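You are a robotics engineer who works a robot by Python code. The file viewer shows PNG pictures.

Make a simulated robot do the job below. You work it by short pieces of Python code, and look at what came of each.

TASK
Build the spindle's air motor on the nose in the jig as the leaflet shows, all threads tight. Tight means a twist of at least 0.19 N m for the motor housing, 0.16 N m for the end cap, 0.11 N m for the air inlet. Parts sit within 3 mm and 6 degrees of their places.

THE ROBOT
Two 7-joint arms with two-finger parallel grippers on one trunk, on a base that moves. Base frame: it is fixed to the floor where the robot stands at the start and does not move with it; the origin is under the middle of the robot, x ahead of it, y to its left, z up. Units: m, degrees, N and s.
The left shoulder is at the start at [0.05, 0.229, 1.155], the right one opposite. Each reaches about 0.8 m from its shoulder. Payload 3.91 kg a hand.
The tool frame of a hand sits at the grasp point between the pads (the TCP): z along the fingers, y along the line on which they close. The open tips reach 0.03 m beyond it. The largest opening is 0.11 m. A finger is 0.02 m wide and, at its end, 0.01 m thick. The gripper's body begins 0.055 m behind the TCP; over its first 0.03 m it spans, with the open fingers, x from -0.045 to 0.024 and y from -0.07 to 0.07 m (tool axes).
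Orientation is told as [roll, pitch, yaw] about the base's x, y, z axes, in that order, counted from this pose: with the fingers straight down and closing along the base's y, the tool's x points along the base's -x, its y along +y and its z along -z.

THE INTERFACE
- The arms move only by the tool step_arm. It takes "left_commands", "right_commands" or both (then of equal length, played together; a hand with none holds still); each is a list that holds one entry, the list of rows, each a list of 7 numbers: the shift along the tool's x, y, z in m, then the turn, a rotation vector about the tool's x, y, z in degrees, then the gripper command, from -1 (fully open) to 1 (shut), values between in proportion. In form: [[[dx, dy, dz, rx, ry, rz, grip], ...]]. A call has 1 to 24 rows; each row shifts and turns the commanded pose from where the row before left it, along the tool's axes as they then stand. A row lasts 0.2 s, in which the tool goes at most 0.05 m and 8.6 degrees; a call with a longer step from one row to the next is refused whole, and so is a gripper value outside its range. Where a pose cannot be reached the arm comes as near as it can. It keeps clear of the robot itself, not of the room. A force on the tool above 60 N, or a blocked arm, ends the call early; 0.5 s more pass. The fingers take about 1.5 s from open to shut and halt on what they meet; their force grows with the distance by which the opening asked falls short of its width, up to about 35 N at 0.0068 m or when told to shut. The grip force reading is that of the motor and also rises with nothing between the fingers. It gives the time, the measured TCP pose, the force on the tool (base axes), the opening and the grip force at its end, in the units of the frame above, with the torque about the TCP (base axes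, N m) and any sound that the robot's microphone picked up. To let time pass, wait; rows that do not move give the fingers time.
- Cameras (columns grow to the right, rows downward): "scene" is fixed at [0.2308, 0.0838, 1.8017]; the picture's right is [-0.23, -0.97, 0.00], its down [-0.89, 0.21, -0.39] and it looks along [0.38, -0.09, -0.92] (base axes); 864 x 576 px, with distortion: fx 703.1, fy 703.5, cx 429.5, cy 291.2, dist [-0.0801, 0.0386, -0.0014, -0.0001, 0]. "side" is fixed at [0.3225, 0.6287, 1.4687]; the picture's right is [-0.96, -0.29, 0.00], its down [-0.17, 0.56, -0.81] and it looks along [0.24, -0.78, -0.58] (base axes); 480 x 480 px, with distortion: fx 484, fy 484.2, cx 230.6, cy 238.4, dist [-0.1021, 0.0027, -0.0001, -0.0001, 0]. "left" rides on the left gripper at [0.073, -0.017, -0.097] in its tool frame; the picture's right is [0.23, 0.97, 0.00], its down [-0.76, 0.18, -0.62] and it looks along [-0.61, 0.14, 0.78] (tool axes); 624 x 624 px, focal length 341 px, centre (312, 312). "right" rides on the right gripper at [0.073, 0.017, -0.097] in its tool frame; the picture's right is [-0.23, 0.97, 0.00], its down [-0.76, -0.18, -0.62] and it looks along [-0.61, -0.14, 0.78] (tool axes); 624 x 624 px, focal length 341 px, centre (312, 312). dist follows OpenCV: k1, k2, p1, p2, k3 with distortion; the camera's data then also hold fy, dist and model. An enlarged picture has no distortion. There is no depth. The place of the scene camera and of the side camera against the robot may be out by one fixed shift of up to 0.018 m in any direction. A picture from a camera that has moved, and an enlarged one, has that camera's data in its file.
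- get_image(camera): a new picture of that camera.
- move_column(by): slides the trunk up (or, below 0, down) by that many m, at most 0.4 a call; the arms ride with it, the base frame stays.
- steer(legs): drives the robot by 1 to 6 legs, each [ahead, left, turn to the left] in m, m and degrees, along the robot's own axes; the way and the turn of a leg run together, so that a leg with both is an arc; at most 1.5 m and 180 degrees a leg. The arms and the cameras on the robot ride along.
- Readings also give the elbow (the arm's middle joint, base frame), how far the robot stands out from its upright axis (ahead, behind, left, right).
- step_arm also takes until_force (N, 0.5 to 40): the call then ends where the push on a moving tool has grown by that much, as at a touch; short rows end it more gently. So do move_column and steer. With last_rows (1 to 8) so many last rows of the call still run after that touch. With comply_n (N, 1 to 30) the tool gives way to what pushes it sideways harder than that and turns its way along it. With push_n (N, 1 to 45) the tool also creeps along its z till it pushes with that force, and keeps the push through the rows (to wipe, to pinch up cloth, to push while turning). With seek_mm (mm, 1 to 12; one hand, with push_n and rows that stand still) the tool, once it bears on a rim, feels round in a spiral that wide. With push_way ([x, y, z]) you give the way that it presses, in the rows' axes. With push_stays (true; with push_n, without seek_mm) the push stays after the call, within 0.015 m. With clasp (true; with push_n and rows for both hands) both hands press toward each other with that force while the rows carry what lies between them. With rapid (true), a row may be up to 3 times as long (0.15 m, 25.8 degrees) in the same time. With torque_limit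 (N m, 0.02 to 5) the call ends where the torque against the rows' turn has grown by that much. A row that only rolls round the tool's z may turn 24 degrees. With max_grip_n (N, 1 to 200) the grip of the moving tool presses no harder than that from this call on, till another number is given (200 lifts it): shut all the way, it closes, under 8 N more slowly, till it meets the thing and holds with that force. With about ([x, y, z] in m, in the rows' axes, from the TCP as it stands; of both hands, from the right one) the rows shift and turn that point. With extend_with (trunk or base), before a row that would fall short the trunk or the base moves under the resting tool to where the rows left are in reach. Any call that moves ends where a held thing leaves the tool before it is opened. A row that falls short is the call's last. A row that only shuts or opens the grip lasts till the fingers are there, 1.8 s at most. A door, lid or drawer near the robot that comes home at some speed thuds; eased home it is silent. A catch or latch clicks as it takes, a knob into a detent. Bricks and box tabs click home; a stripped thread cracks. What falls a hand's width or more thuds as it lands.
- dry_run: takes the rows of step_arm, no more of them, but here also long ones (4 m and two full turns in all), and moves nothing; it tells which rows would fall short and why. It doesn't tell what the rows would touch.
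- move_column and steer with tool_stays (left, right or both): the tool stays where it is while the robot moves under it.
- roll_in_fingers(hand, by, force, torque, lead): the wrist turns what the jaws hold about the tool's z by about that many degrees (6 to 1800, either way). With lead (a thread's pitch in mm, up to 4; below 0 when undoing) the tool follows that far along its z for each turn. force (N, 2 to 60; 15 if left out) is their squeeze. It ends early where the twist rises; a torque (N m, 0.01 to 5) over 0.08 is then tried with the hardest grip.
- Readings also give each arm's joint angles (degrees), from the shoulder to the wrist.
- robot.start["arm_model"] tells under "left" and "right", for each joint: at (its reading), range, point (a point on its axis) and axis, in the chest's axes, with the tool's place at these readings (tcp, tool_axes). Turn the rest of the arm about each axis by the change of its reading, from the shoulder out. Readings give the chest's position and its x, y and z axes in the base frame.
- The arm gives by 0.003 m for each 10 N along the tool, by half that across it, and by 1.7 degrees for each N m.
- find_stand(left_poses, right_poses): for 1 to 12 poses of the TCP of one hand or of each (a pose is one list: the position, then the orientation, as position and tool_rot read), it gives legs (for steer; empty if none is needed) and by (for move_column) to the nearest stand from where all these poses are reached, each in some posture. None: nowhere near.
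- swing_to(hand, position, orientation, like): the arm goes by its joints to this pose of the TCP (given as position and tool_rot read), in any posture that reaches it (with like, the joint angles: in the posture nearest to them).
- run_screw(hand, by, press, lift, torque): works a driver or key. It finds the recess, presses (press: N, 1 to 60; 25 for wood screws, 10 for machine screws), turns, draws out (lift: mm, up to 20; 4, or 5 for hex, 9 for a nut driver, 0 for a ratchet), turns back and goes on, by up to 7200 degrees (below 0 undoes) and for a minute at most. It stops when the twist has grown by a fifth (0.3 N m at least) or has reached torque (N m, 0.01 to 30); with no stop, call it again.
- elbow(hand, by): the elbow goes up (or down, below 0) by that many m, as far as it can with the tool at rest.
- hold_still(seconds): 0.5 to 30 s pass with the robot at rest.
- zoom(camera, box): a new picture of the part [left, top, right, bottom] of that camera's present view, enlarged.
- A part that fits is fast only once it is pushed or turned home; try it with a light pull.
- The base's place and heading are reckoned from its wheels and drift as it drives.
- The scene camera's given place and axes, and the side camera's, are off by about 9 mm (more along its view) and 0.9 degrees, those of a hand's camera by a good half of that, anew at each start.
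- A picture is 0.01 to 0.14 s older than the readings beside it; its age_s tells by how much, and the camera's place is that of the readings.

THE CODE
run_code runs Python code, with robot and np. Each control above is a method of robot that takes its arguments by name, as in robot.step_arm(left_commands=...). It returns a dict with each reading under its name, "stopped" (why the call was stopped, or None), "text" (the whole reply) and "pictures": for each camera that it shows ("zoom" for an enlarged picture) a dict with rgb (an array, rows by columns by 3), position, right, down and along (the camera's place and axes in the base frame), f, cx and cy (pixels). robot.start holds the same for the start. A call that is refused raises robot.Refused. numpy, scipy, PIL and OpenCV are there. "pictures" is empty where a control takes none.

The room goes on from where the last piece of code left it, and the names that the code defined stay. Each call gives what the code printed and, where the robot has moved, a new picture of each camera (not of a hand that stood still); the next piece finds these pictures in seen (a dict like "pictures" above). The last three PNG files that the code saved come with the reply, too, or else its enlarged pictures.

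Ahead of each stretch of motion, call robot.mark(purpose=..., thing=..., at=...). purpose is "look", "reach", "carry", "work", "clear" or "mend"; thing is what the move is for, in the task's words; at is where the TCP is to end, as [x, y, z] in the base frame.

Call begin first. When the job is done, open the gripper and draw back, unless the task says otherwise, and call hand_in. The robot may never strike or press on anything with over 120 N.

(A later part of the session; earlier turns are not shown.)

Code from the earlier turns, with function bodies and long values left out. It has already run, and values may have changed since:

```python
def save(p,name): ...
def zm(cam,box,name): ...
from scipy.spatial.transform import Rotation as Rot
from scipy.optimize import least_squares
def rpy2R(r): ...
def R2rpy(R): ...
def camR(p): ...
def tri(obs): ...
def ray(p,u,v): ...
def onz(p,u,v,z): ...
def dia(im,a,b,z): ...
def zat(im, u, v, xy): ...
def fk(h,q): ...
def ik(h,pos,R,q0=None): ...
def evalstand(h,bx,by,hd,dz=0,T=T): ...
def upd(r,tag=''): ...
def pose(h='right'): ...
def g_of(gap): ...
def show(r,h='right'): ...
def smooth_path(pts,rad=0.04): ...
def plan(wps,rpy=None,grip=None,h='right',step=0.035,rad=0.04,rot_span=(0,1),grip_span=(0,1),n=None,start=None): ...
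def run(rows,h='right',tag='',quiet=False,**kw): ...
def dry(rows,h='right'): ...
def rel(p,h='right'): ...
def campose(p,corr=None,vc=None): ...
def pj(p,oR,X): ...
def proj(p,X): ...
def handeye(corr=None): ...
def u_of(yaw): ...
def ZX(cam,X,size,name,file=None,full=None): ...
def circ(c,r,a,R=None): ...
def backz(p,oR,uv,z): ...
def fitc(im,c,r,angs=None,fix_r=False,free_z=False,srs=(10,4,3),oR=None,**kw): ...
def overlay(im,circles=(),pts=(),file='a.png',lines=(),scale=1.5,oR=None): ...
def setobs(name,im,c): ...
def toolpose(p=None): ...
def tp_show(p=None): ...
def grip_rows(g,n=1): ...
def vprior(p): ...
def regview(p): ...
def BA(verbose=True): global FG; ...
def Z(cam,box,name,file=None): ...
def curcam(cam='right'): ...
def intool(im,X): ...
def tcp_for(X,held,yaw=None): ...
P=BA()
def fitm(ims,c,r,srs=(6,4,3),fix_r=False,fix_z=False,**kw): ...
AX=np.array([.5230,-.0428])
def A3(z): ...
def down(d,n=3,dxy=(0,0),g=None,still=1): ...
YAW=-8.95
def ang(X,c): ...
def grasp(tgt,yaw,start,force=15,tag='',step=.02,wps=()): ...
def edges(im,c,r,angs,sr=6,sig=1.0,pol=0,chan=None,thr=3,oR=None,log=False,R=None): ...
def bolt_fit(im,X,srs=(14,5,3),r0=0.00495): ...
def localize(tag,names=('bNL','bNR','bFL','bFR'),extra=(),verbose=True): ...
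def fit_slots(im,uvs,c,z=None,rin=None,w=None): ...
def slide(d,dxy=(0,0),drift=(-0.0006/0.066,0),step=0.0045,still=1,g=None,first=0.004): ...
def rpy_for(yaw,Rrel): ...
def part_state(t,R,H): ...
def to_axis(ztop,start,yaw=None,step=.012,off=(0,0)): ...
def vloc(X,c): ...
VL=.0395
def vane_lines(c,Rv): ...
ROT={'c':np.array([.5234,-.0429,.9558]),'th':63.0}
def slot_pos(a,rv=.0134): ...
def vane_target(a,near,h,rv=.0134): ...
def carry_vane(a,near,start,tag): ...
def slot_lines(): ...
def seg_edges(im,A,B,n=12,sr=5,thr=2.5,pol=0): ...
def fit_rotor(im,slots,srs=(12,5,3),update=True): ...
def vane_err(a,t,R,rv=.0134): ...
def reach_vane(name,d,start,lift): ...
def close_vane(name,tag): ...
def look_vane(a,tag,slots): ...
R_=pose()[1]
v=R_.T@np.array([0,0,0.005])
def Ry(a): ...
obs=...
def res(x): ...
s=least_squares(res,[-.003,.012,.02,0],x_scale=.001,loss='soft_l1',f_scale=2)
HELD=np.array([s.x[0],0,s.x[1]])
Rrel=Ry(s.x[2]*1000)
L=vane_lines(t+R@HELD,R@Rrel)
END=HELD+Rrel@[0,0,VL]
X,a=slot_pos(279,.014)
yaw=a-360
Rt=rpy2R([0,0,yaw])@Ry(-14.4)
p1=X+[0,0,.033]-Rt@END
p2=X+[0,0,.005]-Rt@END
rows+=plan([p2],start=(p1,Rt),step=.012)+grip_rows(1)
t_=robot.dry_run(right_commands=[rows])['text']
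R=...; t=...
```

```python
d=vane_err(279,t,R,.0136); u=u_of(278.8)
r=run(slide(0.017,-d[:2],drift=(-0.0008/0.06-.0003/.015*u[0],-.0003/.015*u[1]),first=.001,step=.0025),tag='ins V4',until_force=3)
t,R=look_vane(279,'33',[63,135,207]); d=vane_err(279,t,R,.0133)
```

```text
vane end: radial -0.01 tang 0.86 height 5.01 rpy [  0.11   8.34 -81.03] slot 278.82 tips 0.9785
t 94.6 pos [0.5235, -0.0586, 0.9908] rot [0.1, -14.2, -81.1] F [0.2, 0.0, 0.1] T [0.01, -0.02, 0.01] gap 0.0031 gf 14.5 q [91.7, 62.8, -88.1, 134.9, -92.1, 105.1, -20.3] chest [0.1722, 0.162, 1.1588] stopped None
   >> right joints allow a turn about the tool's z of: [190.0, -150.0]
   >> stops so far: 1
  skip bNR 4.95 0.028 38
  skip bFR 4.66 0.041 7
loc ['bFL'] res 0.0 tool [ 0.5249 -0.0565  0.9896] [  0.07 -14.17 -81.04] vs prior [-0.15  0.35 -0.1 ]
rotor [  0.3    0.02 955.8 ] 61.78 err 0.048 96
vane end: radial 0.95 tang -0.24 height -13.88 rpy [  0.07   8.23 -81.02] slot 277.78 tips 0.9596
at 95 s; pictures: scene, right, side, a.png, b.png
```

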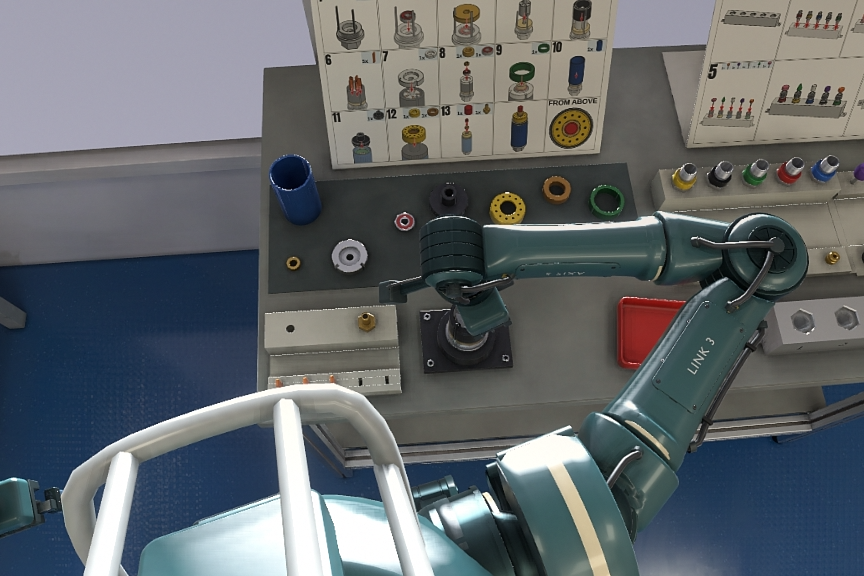

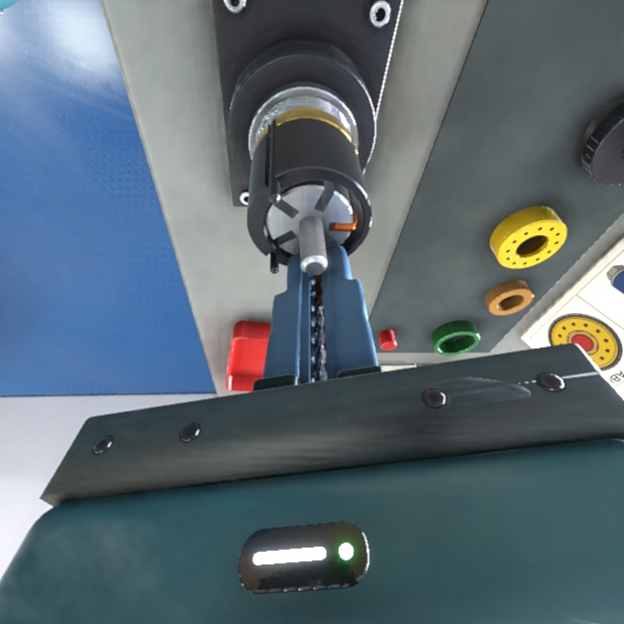

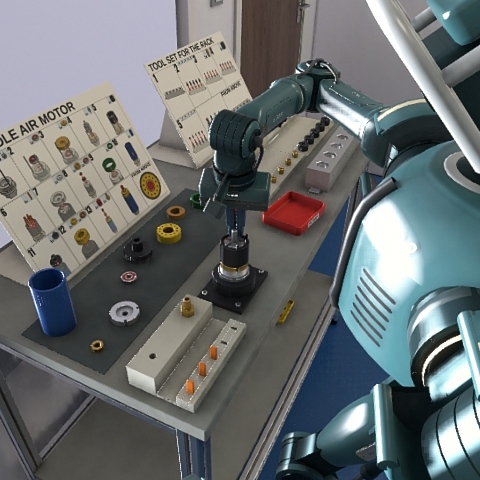

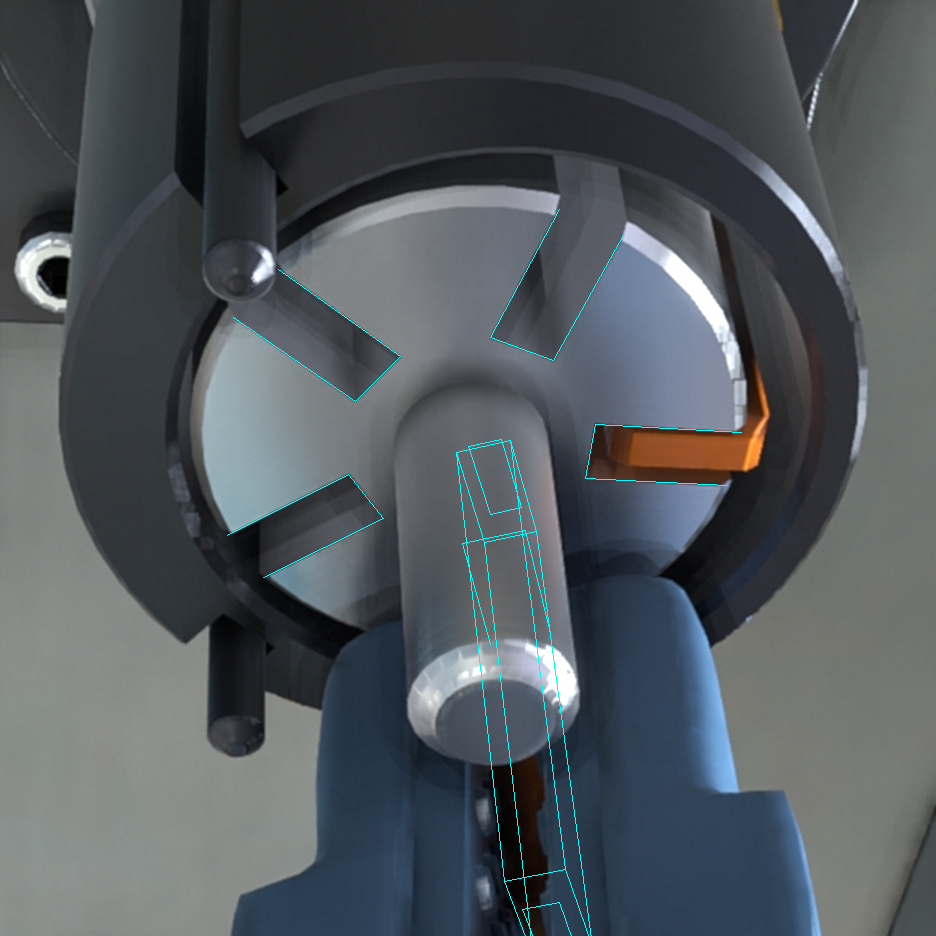

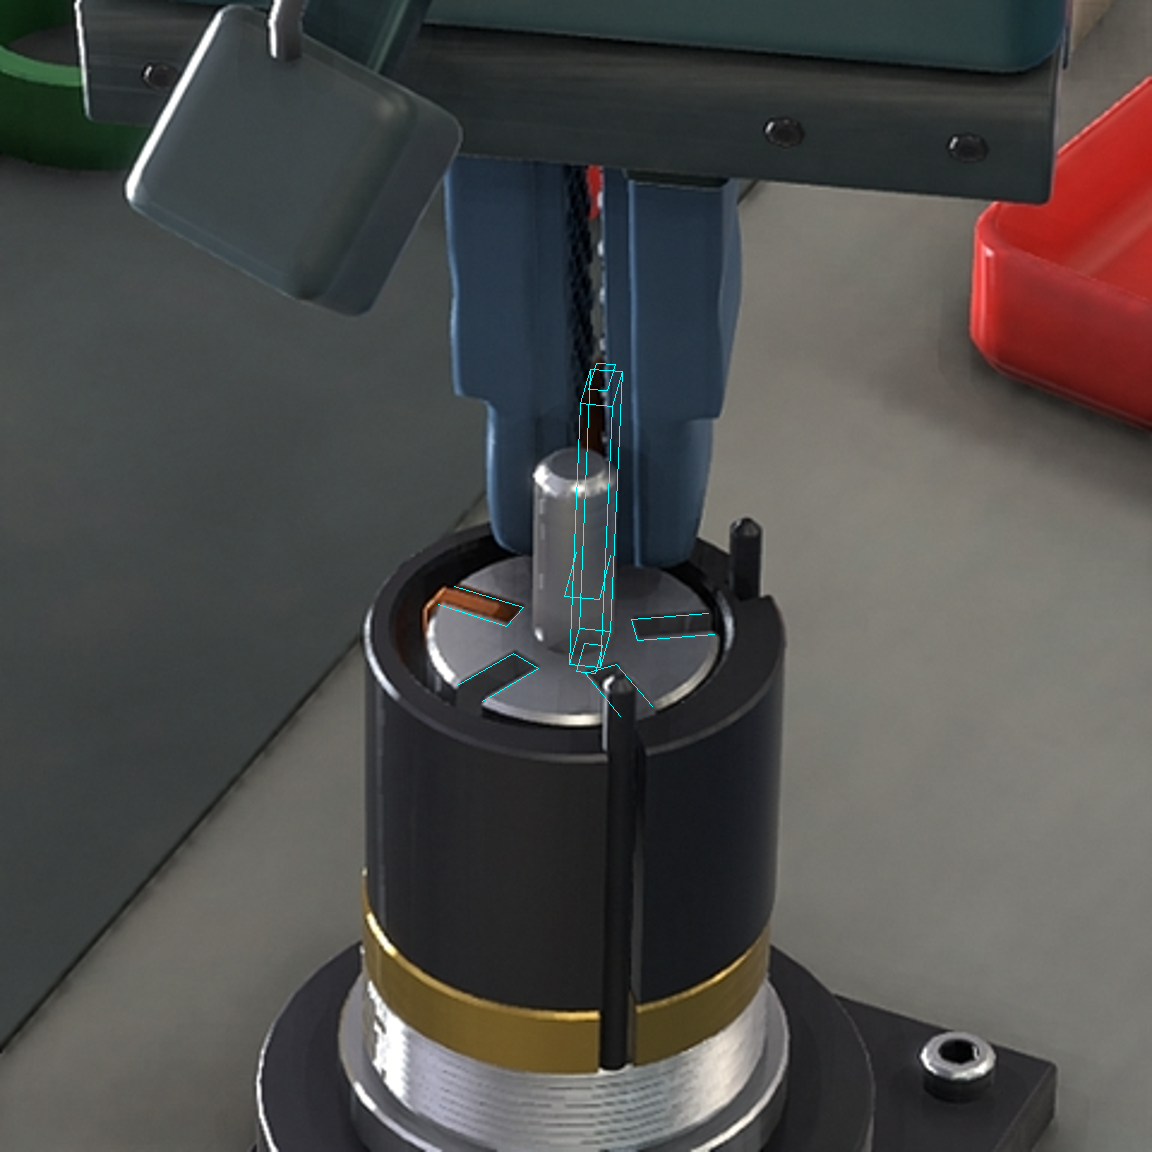

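```python
robot.mark(purpose='clear',thing='vane',at=t.tolist())
r=run(grip_rows(g_of(0.009)),tag='rel V4'); ZX('side',A3(.965),0.06,'d33b','a.png'); ZX('right',A3(.965),0.06,'r33b','b.png')
```

```text
t 95.2 pos [0.5236, -0.0587, 0.9907] rot [0.1, -14.1, -81.1] F [0.9, -0.3, 0.5] T [-0.03, 0.04, -0.02] gap 0.0082 gf 0.1 q [91.7, 62.8, -88.2, 134.9, -92.1, 105.1, -20.3] chest [0.1723, 0.162, 1.1588] stopped None
   >> right joints allow a turn about the tool's z of: [190.0, -150.0]
   >> stops so far: 1
at 95 s; pictures: scene, right, side, a.png, b.png
```

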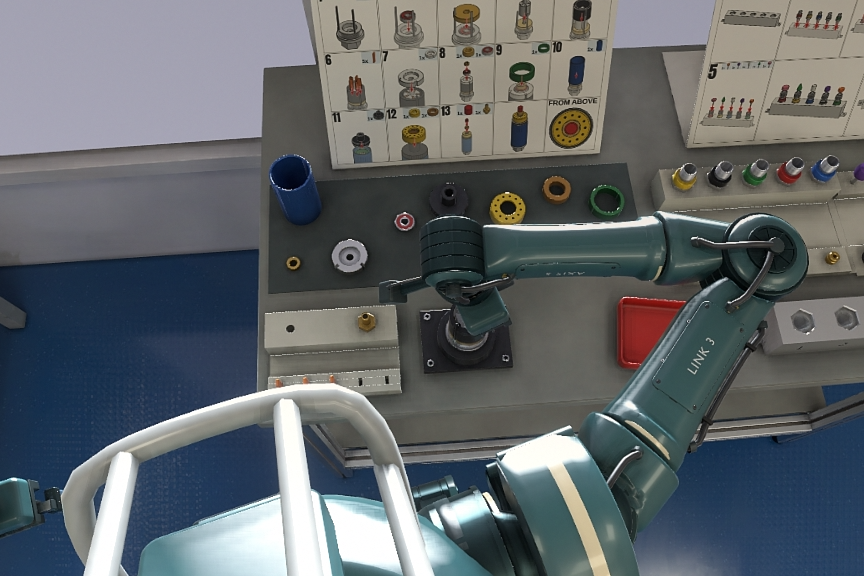

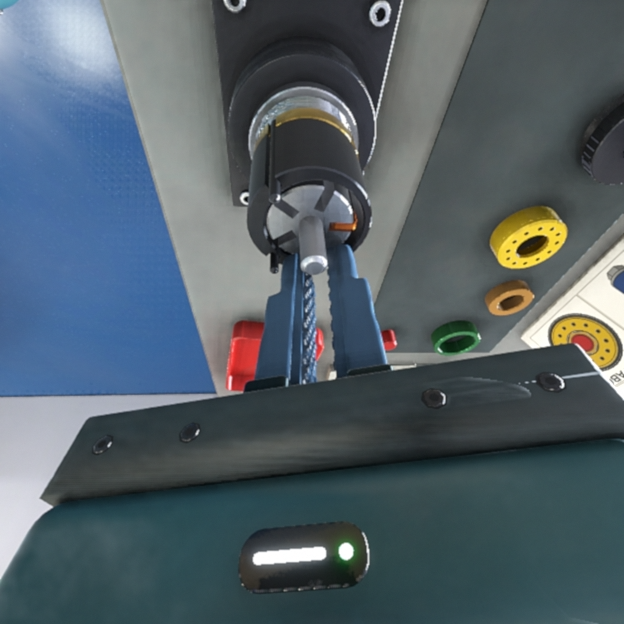

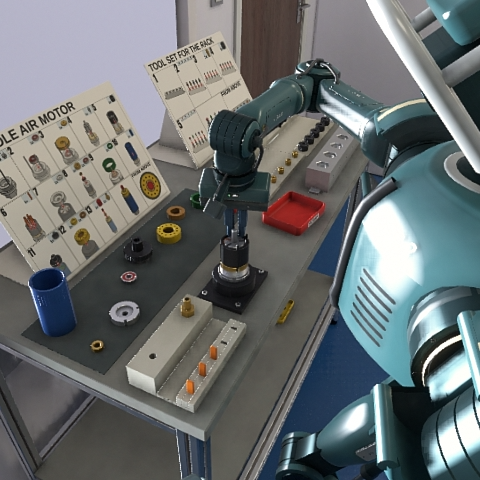

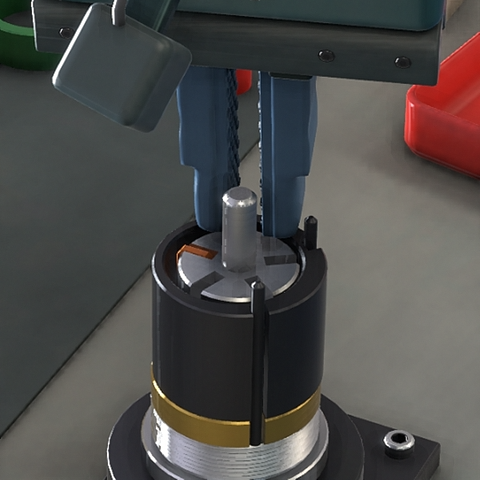

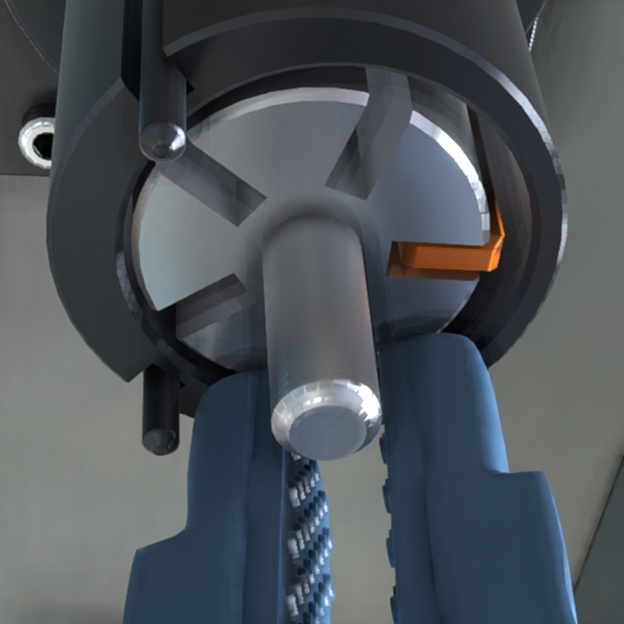

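```python
Rrel=np.eye(3); ROT['c'][:2]=AX+[.0003,-.0001]
def reach_vane(name,d,start,lift):
    tgt=P[name]+d*u_of(YAW); tgt[2]=0.9140
    robot.mark(purpose='reach',thing='vane',at=tgt.tolist())
    wps=[start[0]+lift,tgt+[0,-.004,.10],tgt]
    rows=plan(wps,rpy=[0,0,YAW],grip=g_of(0.016),start=start,step=.022,rad=.03,grip_span=(.25,.6),rot_span=(.13,.82))
    rows=(rows+grip_rows(g_of(0.016)))[:24]
    t_=robot.dry_run(right_commands=[rows])['text']
    if 'every row' not in t_: print(t_); return None
    return run(rows,tag='at '+name)
def look_pick(name,tag):
    t,R=localize('r'+tag,names=('bNL','bNR','bFL'),verbose=True)
    ZX('right',P[name]-[0,0,.01],0.045,'r%s_v'%tag); h=intool('r'+tag,P[name]); print(h)
    overlay('r%s_v'%tag,lines=vane_lines(P[name],rpy2R([0,0,YAW])),file='a.png'); return t,R,h
r=reach_vane('V3',-.0026,(t,R),[0,0,.066]); t,R,h=look_pick('V3','34'); ZX('scene',A3(.955),0.06,'s34','b.png')
```

```text
t 99.5 pos [0.4943, 0.1491, 0.9154] rot [-0.3, 0.0, -9.0] F [0.3, -0.2, 0.4] T [0.01, 0.0, 0.03] gap 0.016 gf 0.0 q [86.8, 27.0, -98.2, 123.2, -97.5, 83.8, -67.0] chest [0.1719, 0.1641, 1.1599] stopped None
   >> right joints allow a turn about the tool's z of: [240.0, -100.0]
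   >> stops so far: 1
loc ['bNL', 'bFL'] res 0.3 tool [0.4948 0.1492 0.9151] [-0.28  0.03 -8.97] vs prior [ 0.03  0.   -0.27]
[-2.97  0.03 22.06]
at 99 s; pictures: scene, right, side, a.png, b.png
```

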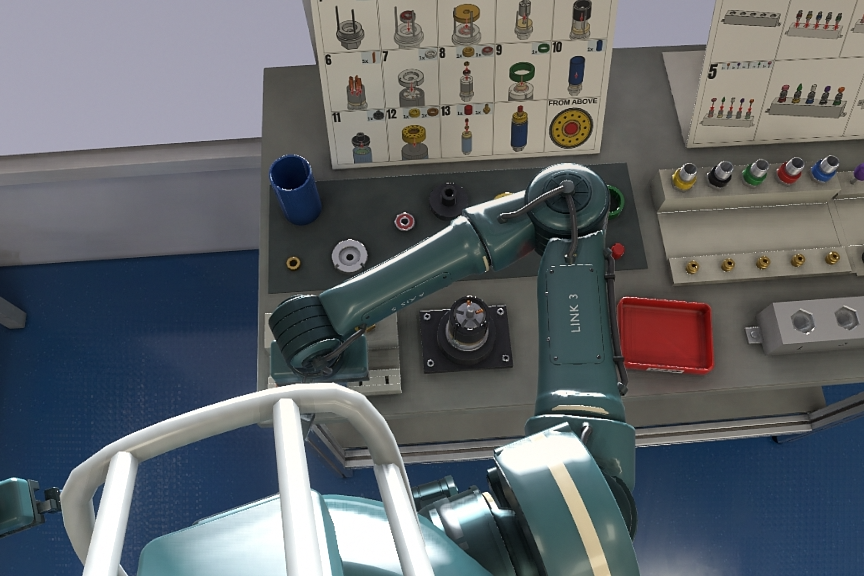

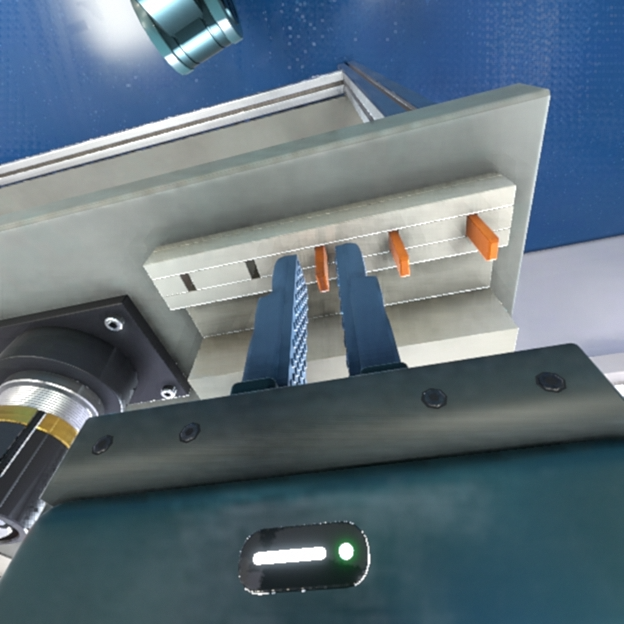

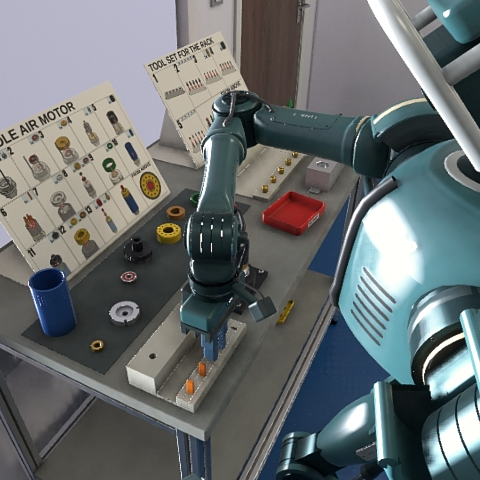

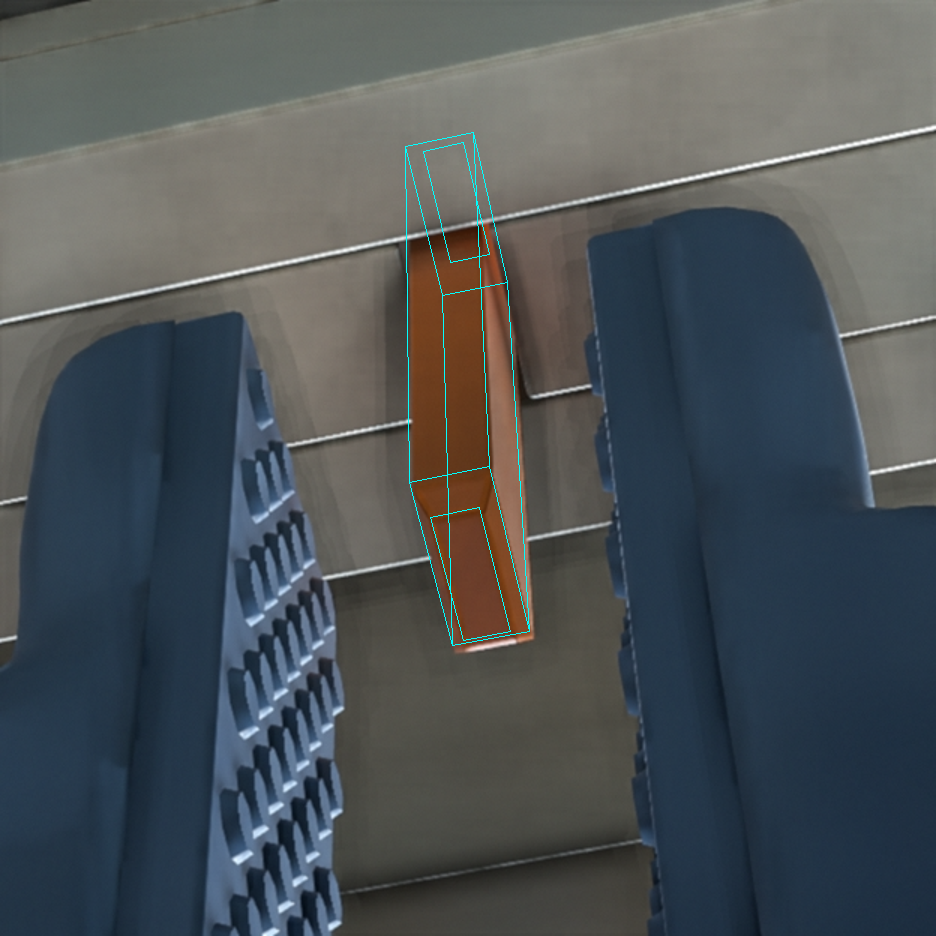

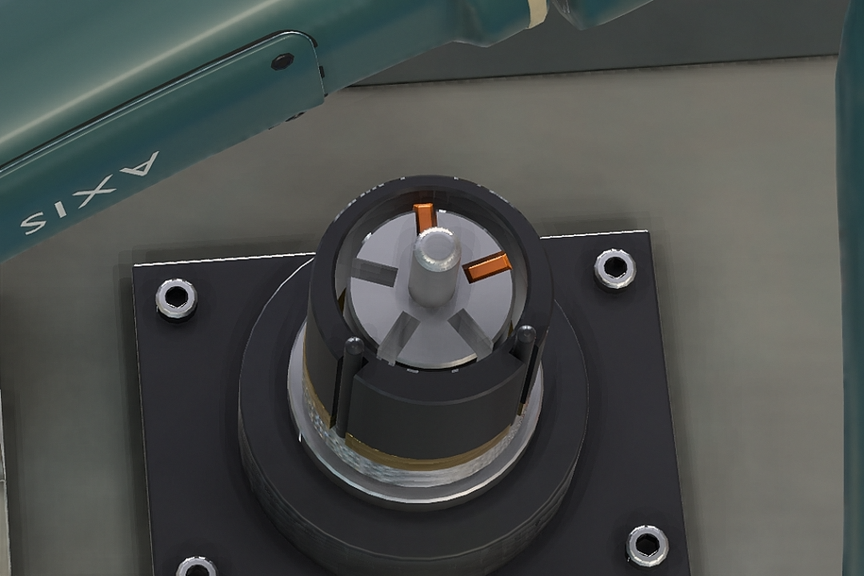

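```python
def rows_path(rows,start):
    p,R=start; out=[(p,R)]
    for w in rows:
        p=p+R@np.array(w[:3]); R=R@Rot.from_rotvec(np.radians(w[3:6])).as_matrix(); out.append((p,R))
    return out
def clearance(rows,start,pts):
    "least distance (mm) of tool points from the shaft, the pins and the stack along the rows"
    pp=rows_path(rows,start); best={}
    for (a,Ra),(b,Rb) in zip(pp[:-1],pp[1:]):
        for s in np.linspace(0,1,8):
            for X in (a+(b-a)*s)+np.array(pts)@(Ra*(1-s)+Rb*s).T:
                for n,(c,rr,zt) in {'shaft':(AX,.005,.9812),'pinL':(P['pinL'][:2],.002,.967),'pinR':(P['pinR'][:2],.002,.967),'stack':(AX,.026,.9567),'inlet':(P['inlet'][:2],.012,.922)}.items():
                    dr=np.linalg.norm(X[:2]-c)-rr; dz=X[2]-zt; dd=np.hypot(max(dr,0),max(dz,0)) if max(dr,dz)>0 else max(dr,dz)
                    best[n]=min(best.get(n,1e9),round(float(dd)*1000,1))
    return best
def carry_vane(a,near,start,tag,rv=.0134):
    tgt,rp=vane_target(a,near,.006,rv)
    robot.mark(purpose='carry',thing='vane into its rotor slot',at=(tgt-[0,0,.026]).tolist())
    top=tgt[2]+.042; t0=start[0]
    rows=plan([[t0[0],t0[1],t0[2]+.04],[t0[0]+.004,t0[1]-.03,top-.01],[tgt[0],tgt[1],top],tgt],rpy=rp,start=start,step=.019,rad=.022,rot_span=(.1,.85))
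    rows=(rows+grip_rows(1))[:24]
    pts=[HELD+np.array([x,y,VL]) for x in(-.005,.005) for y in(-.002,.002)]+[[x,y,.03] for x in(-.01,0,.01) for y in(-.012,0,.012)]
    print('clear',clearance(rows,start,pts))
    t_=robot.dry_run(right_commands=[rows])['text']
    if 'every row' not in t_: print(t_); return None
    return run(rows,tag=tag)
t,R=close_vane('V3','r35'); HELD=np.array([h[0]-.2,0,h[2]-.3])/1000
r=carry_vane(206,False,(t,R),'hover V3',.0133); t,R=look_vane(206,'36',[]) 
```

```text
t 100.3 pos [0.4951, 0.1486, 0.916] rot [-0.3, 0.0, -9.0] F [-0.2, 0.4, 0.0] T [-0.01, -0.01, -0.04] gap 0.0037 gf 15.3 q [86.9, 27.0, -98.1, 123.2, -97.5, 83.9, -67.0] chest [0.1718, 0.1641, 1.1599] stopped None
   >> right joints allow a turn about the tool's z of: [240.0, -100.0]
   >> stops so far: 1
clear {'shaft': 3.3, 'pinL': 20.5, 'pinR': 4.2, 'stack': 5.1, 'inlet': 63.7}
t 104.7 pos [0.509, -0.05, 1.0222] rot [0.4, -0.1, 25.7] F [-0.1, -0.5, 0.2] T [-0.02, -0.02, 0.0] gap 0.0037 gf 15.2 q [90.9, 71.5, -78.4, 136.4, -80.6, 98.1, -132.7] chest [0.1719, 0.1635, 1.1602] stopped None
   >> right joints allow a turn about the tool's z of: [300.0, -40.0]
   >> stops so far: 1
  skip bFL 6.29 0.018 5
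loc ['bNL', 'bNR', 'bFR'] res 0.4 tool [ 0.5085 -0.0502  1.0223] [ 0.34 -0.06 25.67] vs prior [-0.51  0.18 -0.26]
at 105 s; pictures: scene, right, side, a.png, b.png
```

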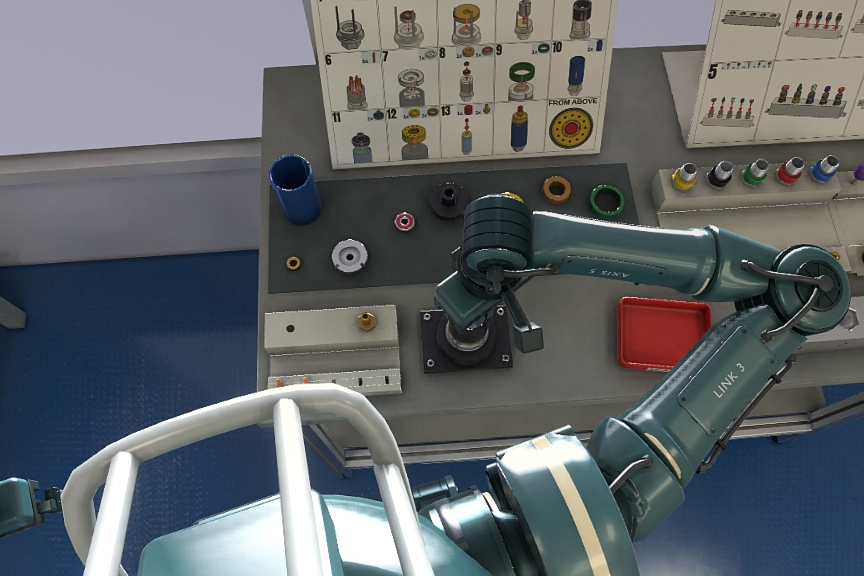

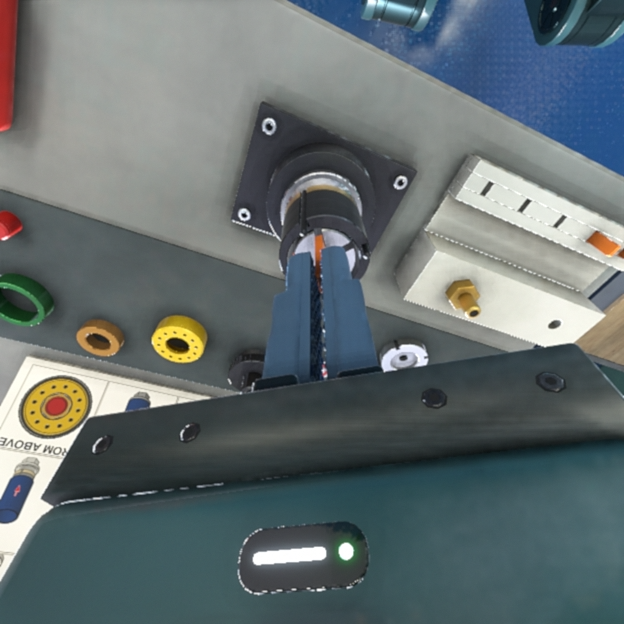

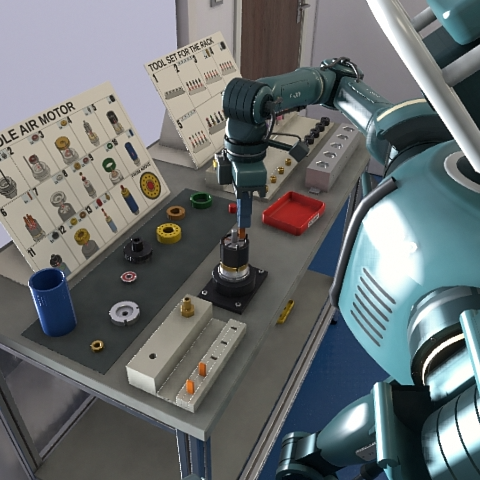

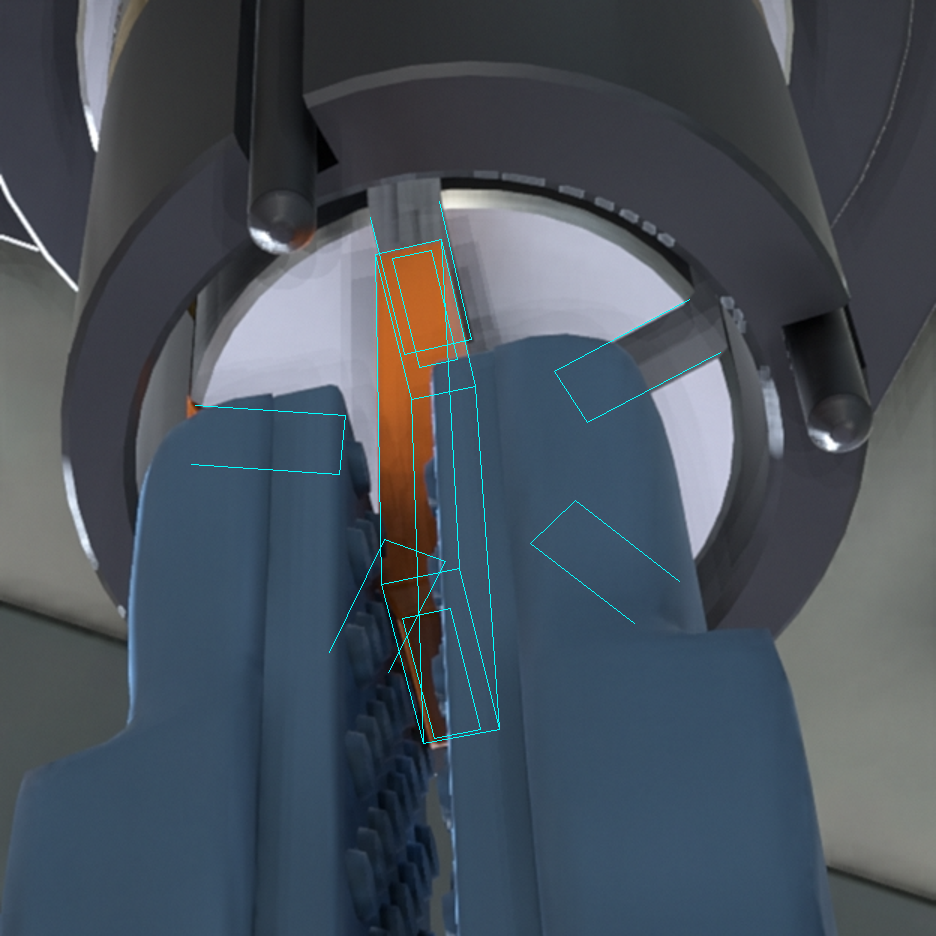

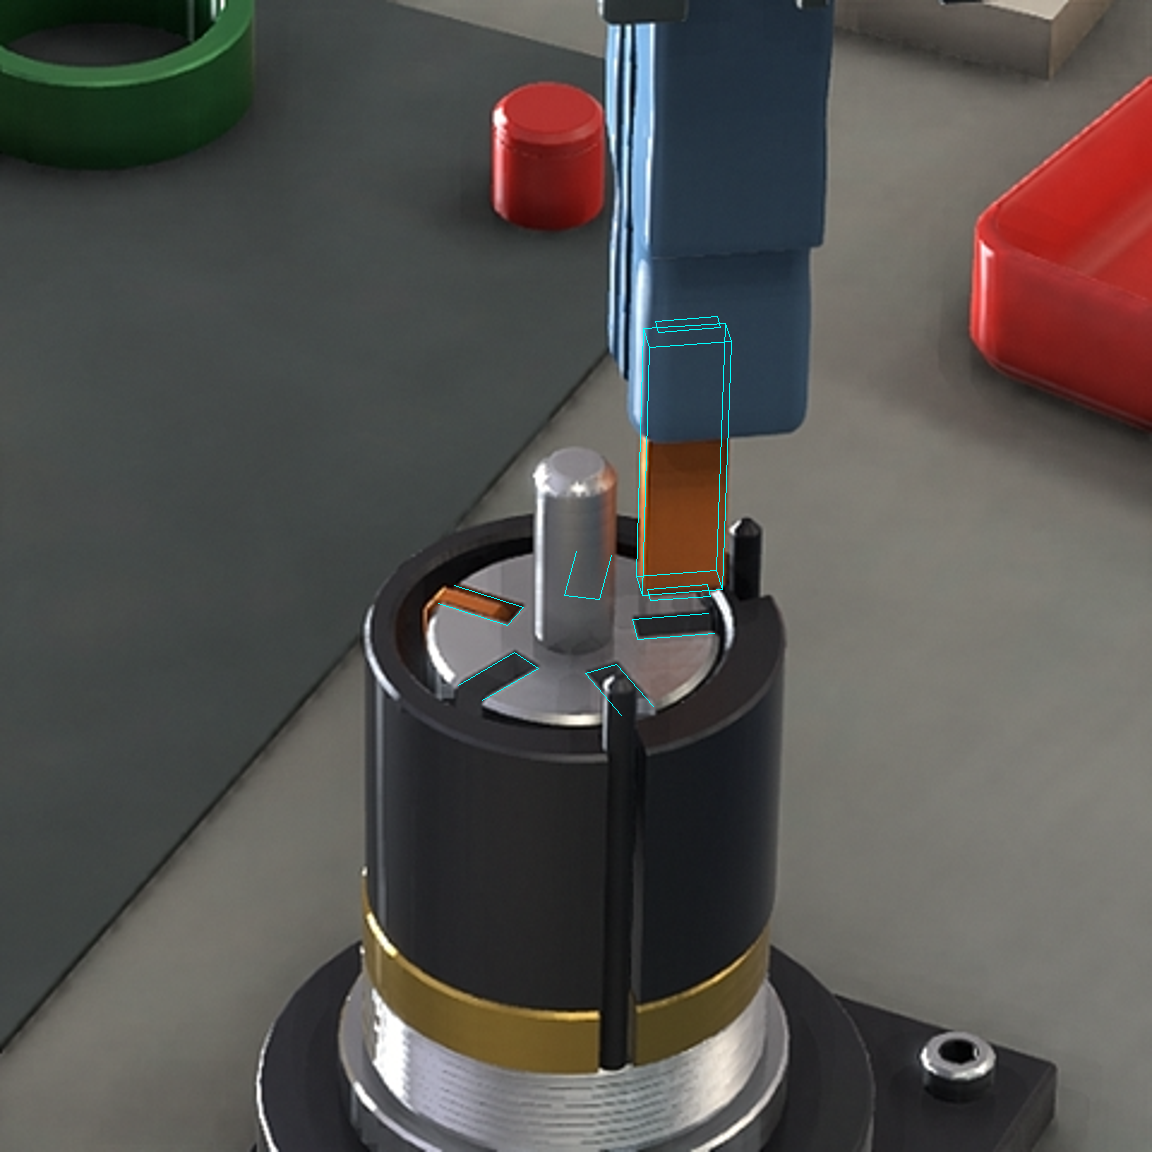

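```python
d=vane_err(206,t,R,.0133)
r=run(slide(t[2]-.03-.9695,-d[:2],drift=(-0.0008/0.06,0),first=.0015,step=.003),tag='ins V3',until_force=3)
t,R=localize('r37'); d=vane_err(206,t,R,.0133)
if not r['stopped'] and d[2]<-.012:
    robot.mark(purpose='clear',thing='vane',at=t.tolist())
    r=run(grip_rows(g_of(0.010)),tag='rel V3',quiet=True)
ZX('side',A3(.965),0.06,'d37','a.png'); ZX('right',A3(.96),0.06,'r37_v','b.png')
```

```text
vane end: radial -0.04 tang -0.22 height 5.22 rpy [ 0.34 -0.06 25.67] slot 205.78 tips 0.9923
t 106.9 pos [0.5074, -0.0502, 0.999] rot [0.4, -0.1, 25.7] F [-0.6, -0.3, -0.7] T [0.01, -0.01, 0.0] gap 0.0037 gf 15.3 q [87.5, 72.1, -80.3, 137.3, -85.0, 95.3, -133.0] chest [0.1719, 0.1635, 1.1601] stopped None
   >> right joints allow a turn about the tool's z of: [300.0, -40.0]
   >> stops so far: 1
  skip bFL 4.83 0.031 9
loc ['bNL', 'bNR', 'bFR'] res 0.5 tool [ 0.5079 -0.0503  0.9984] [ 0.32 -0.07 25.64] vs prior [-0.57 -0.05 -0.79]
vane end: radial 0.57 tang -0.39 height -18.61 rpy [ 0.32 -0.07 25.64] slot 205.78 tips 0.9684
at 108 s; pictures: scene, right, side, a.png, b.png
```

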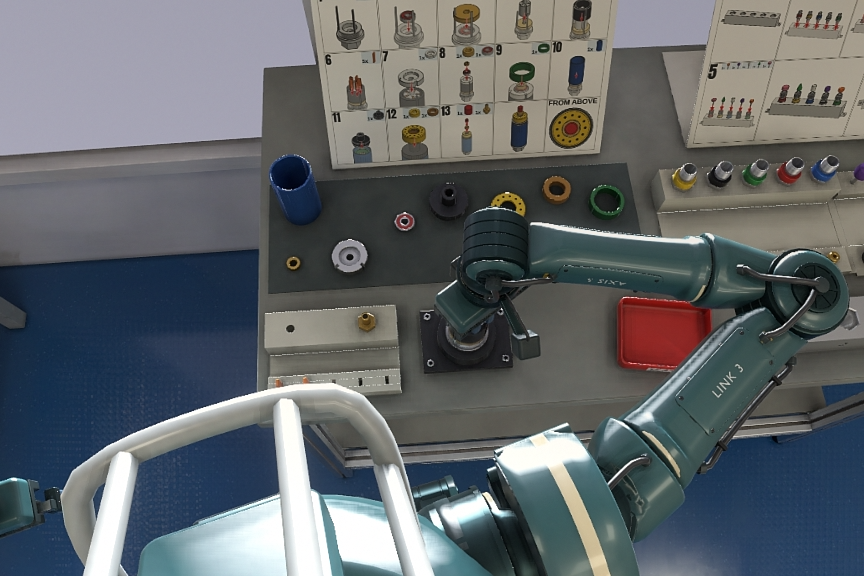

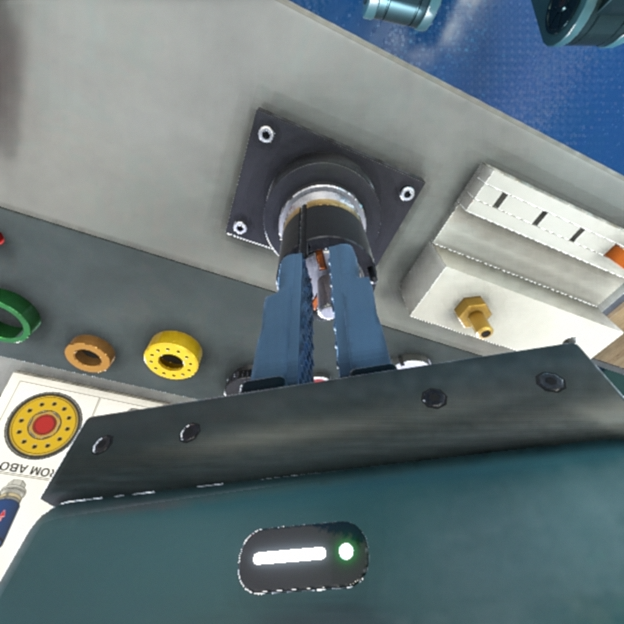

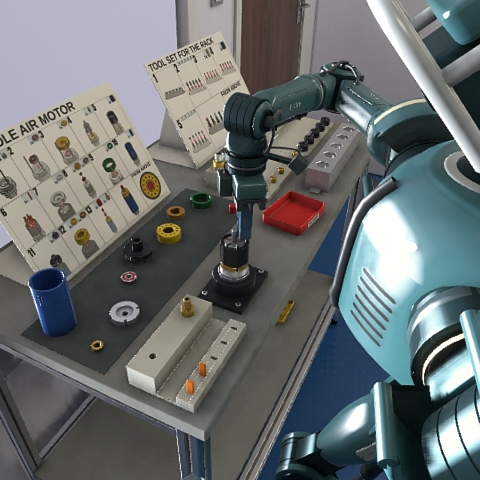

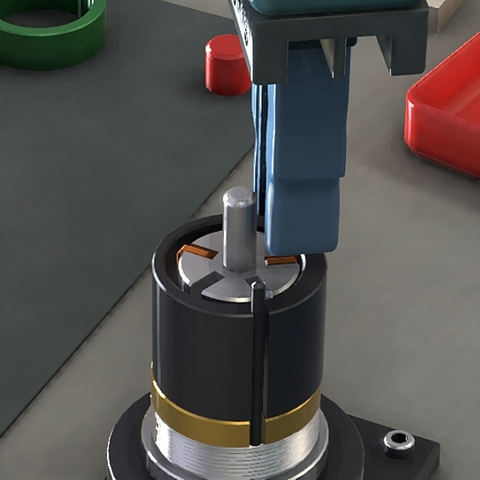

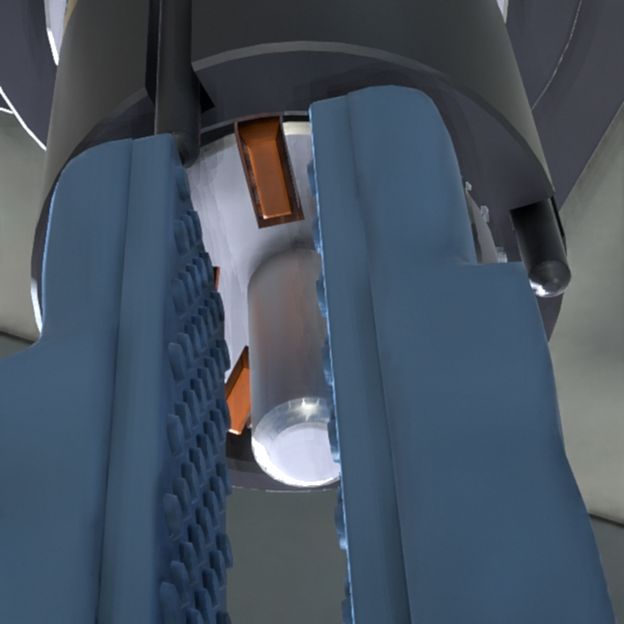

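```python
r=reach_vane('V2',-.0026,(t,R),[-.002,0,.054]); t,R,h=look_pick('V2','38'); ZX('scene',A3(.955),0.06,'s38'); fit_rotor('s38',[62,134],update=False)
overlay('s38',lines=slot_lines(),file='b.png',scale=1.4)
```

```text
t 111.7 pos [0.5004, 0.185, 0.9133] rot [-0.2, 0.0, -8.8] F [-0.9, -0.8, -0.7] T [0.04, 0.0, -0.02] gap 0.0152 gf 0.2 q [86.4, 20.4, -97.4, 117.0, -96.9, 84.1, -66.7] chest [0.1719, 0.1635, 1.1601] stopped None
   >> right joints allow a turn about the tool's z of: [240.0, -100.0]
   >> stops so far: 1
loc ['bNL'] res 0.0 tool [0.5008 0.1842 0.913 ] [-0.21  0.01 -8.81] vs prior [0.13 0.03 0.02]
[-2.23  0.58 19.97]
rotor [ -0.25  -0.1  955.8 ] 61.7 err 0.037 64
at 112 s; pictures: scene, right, side, a.png, b.png
```

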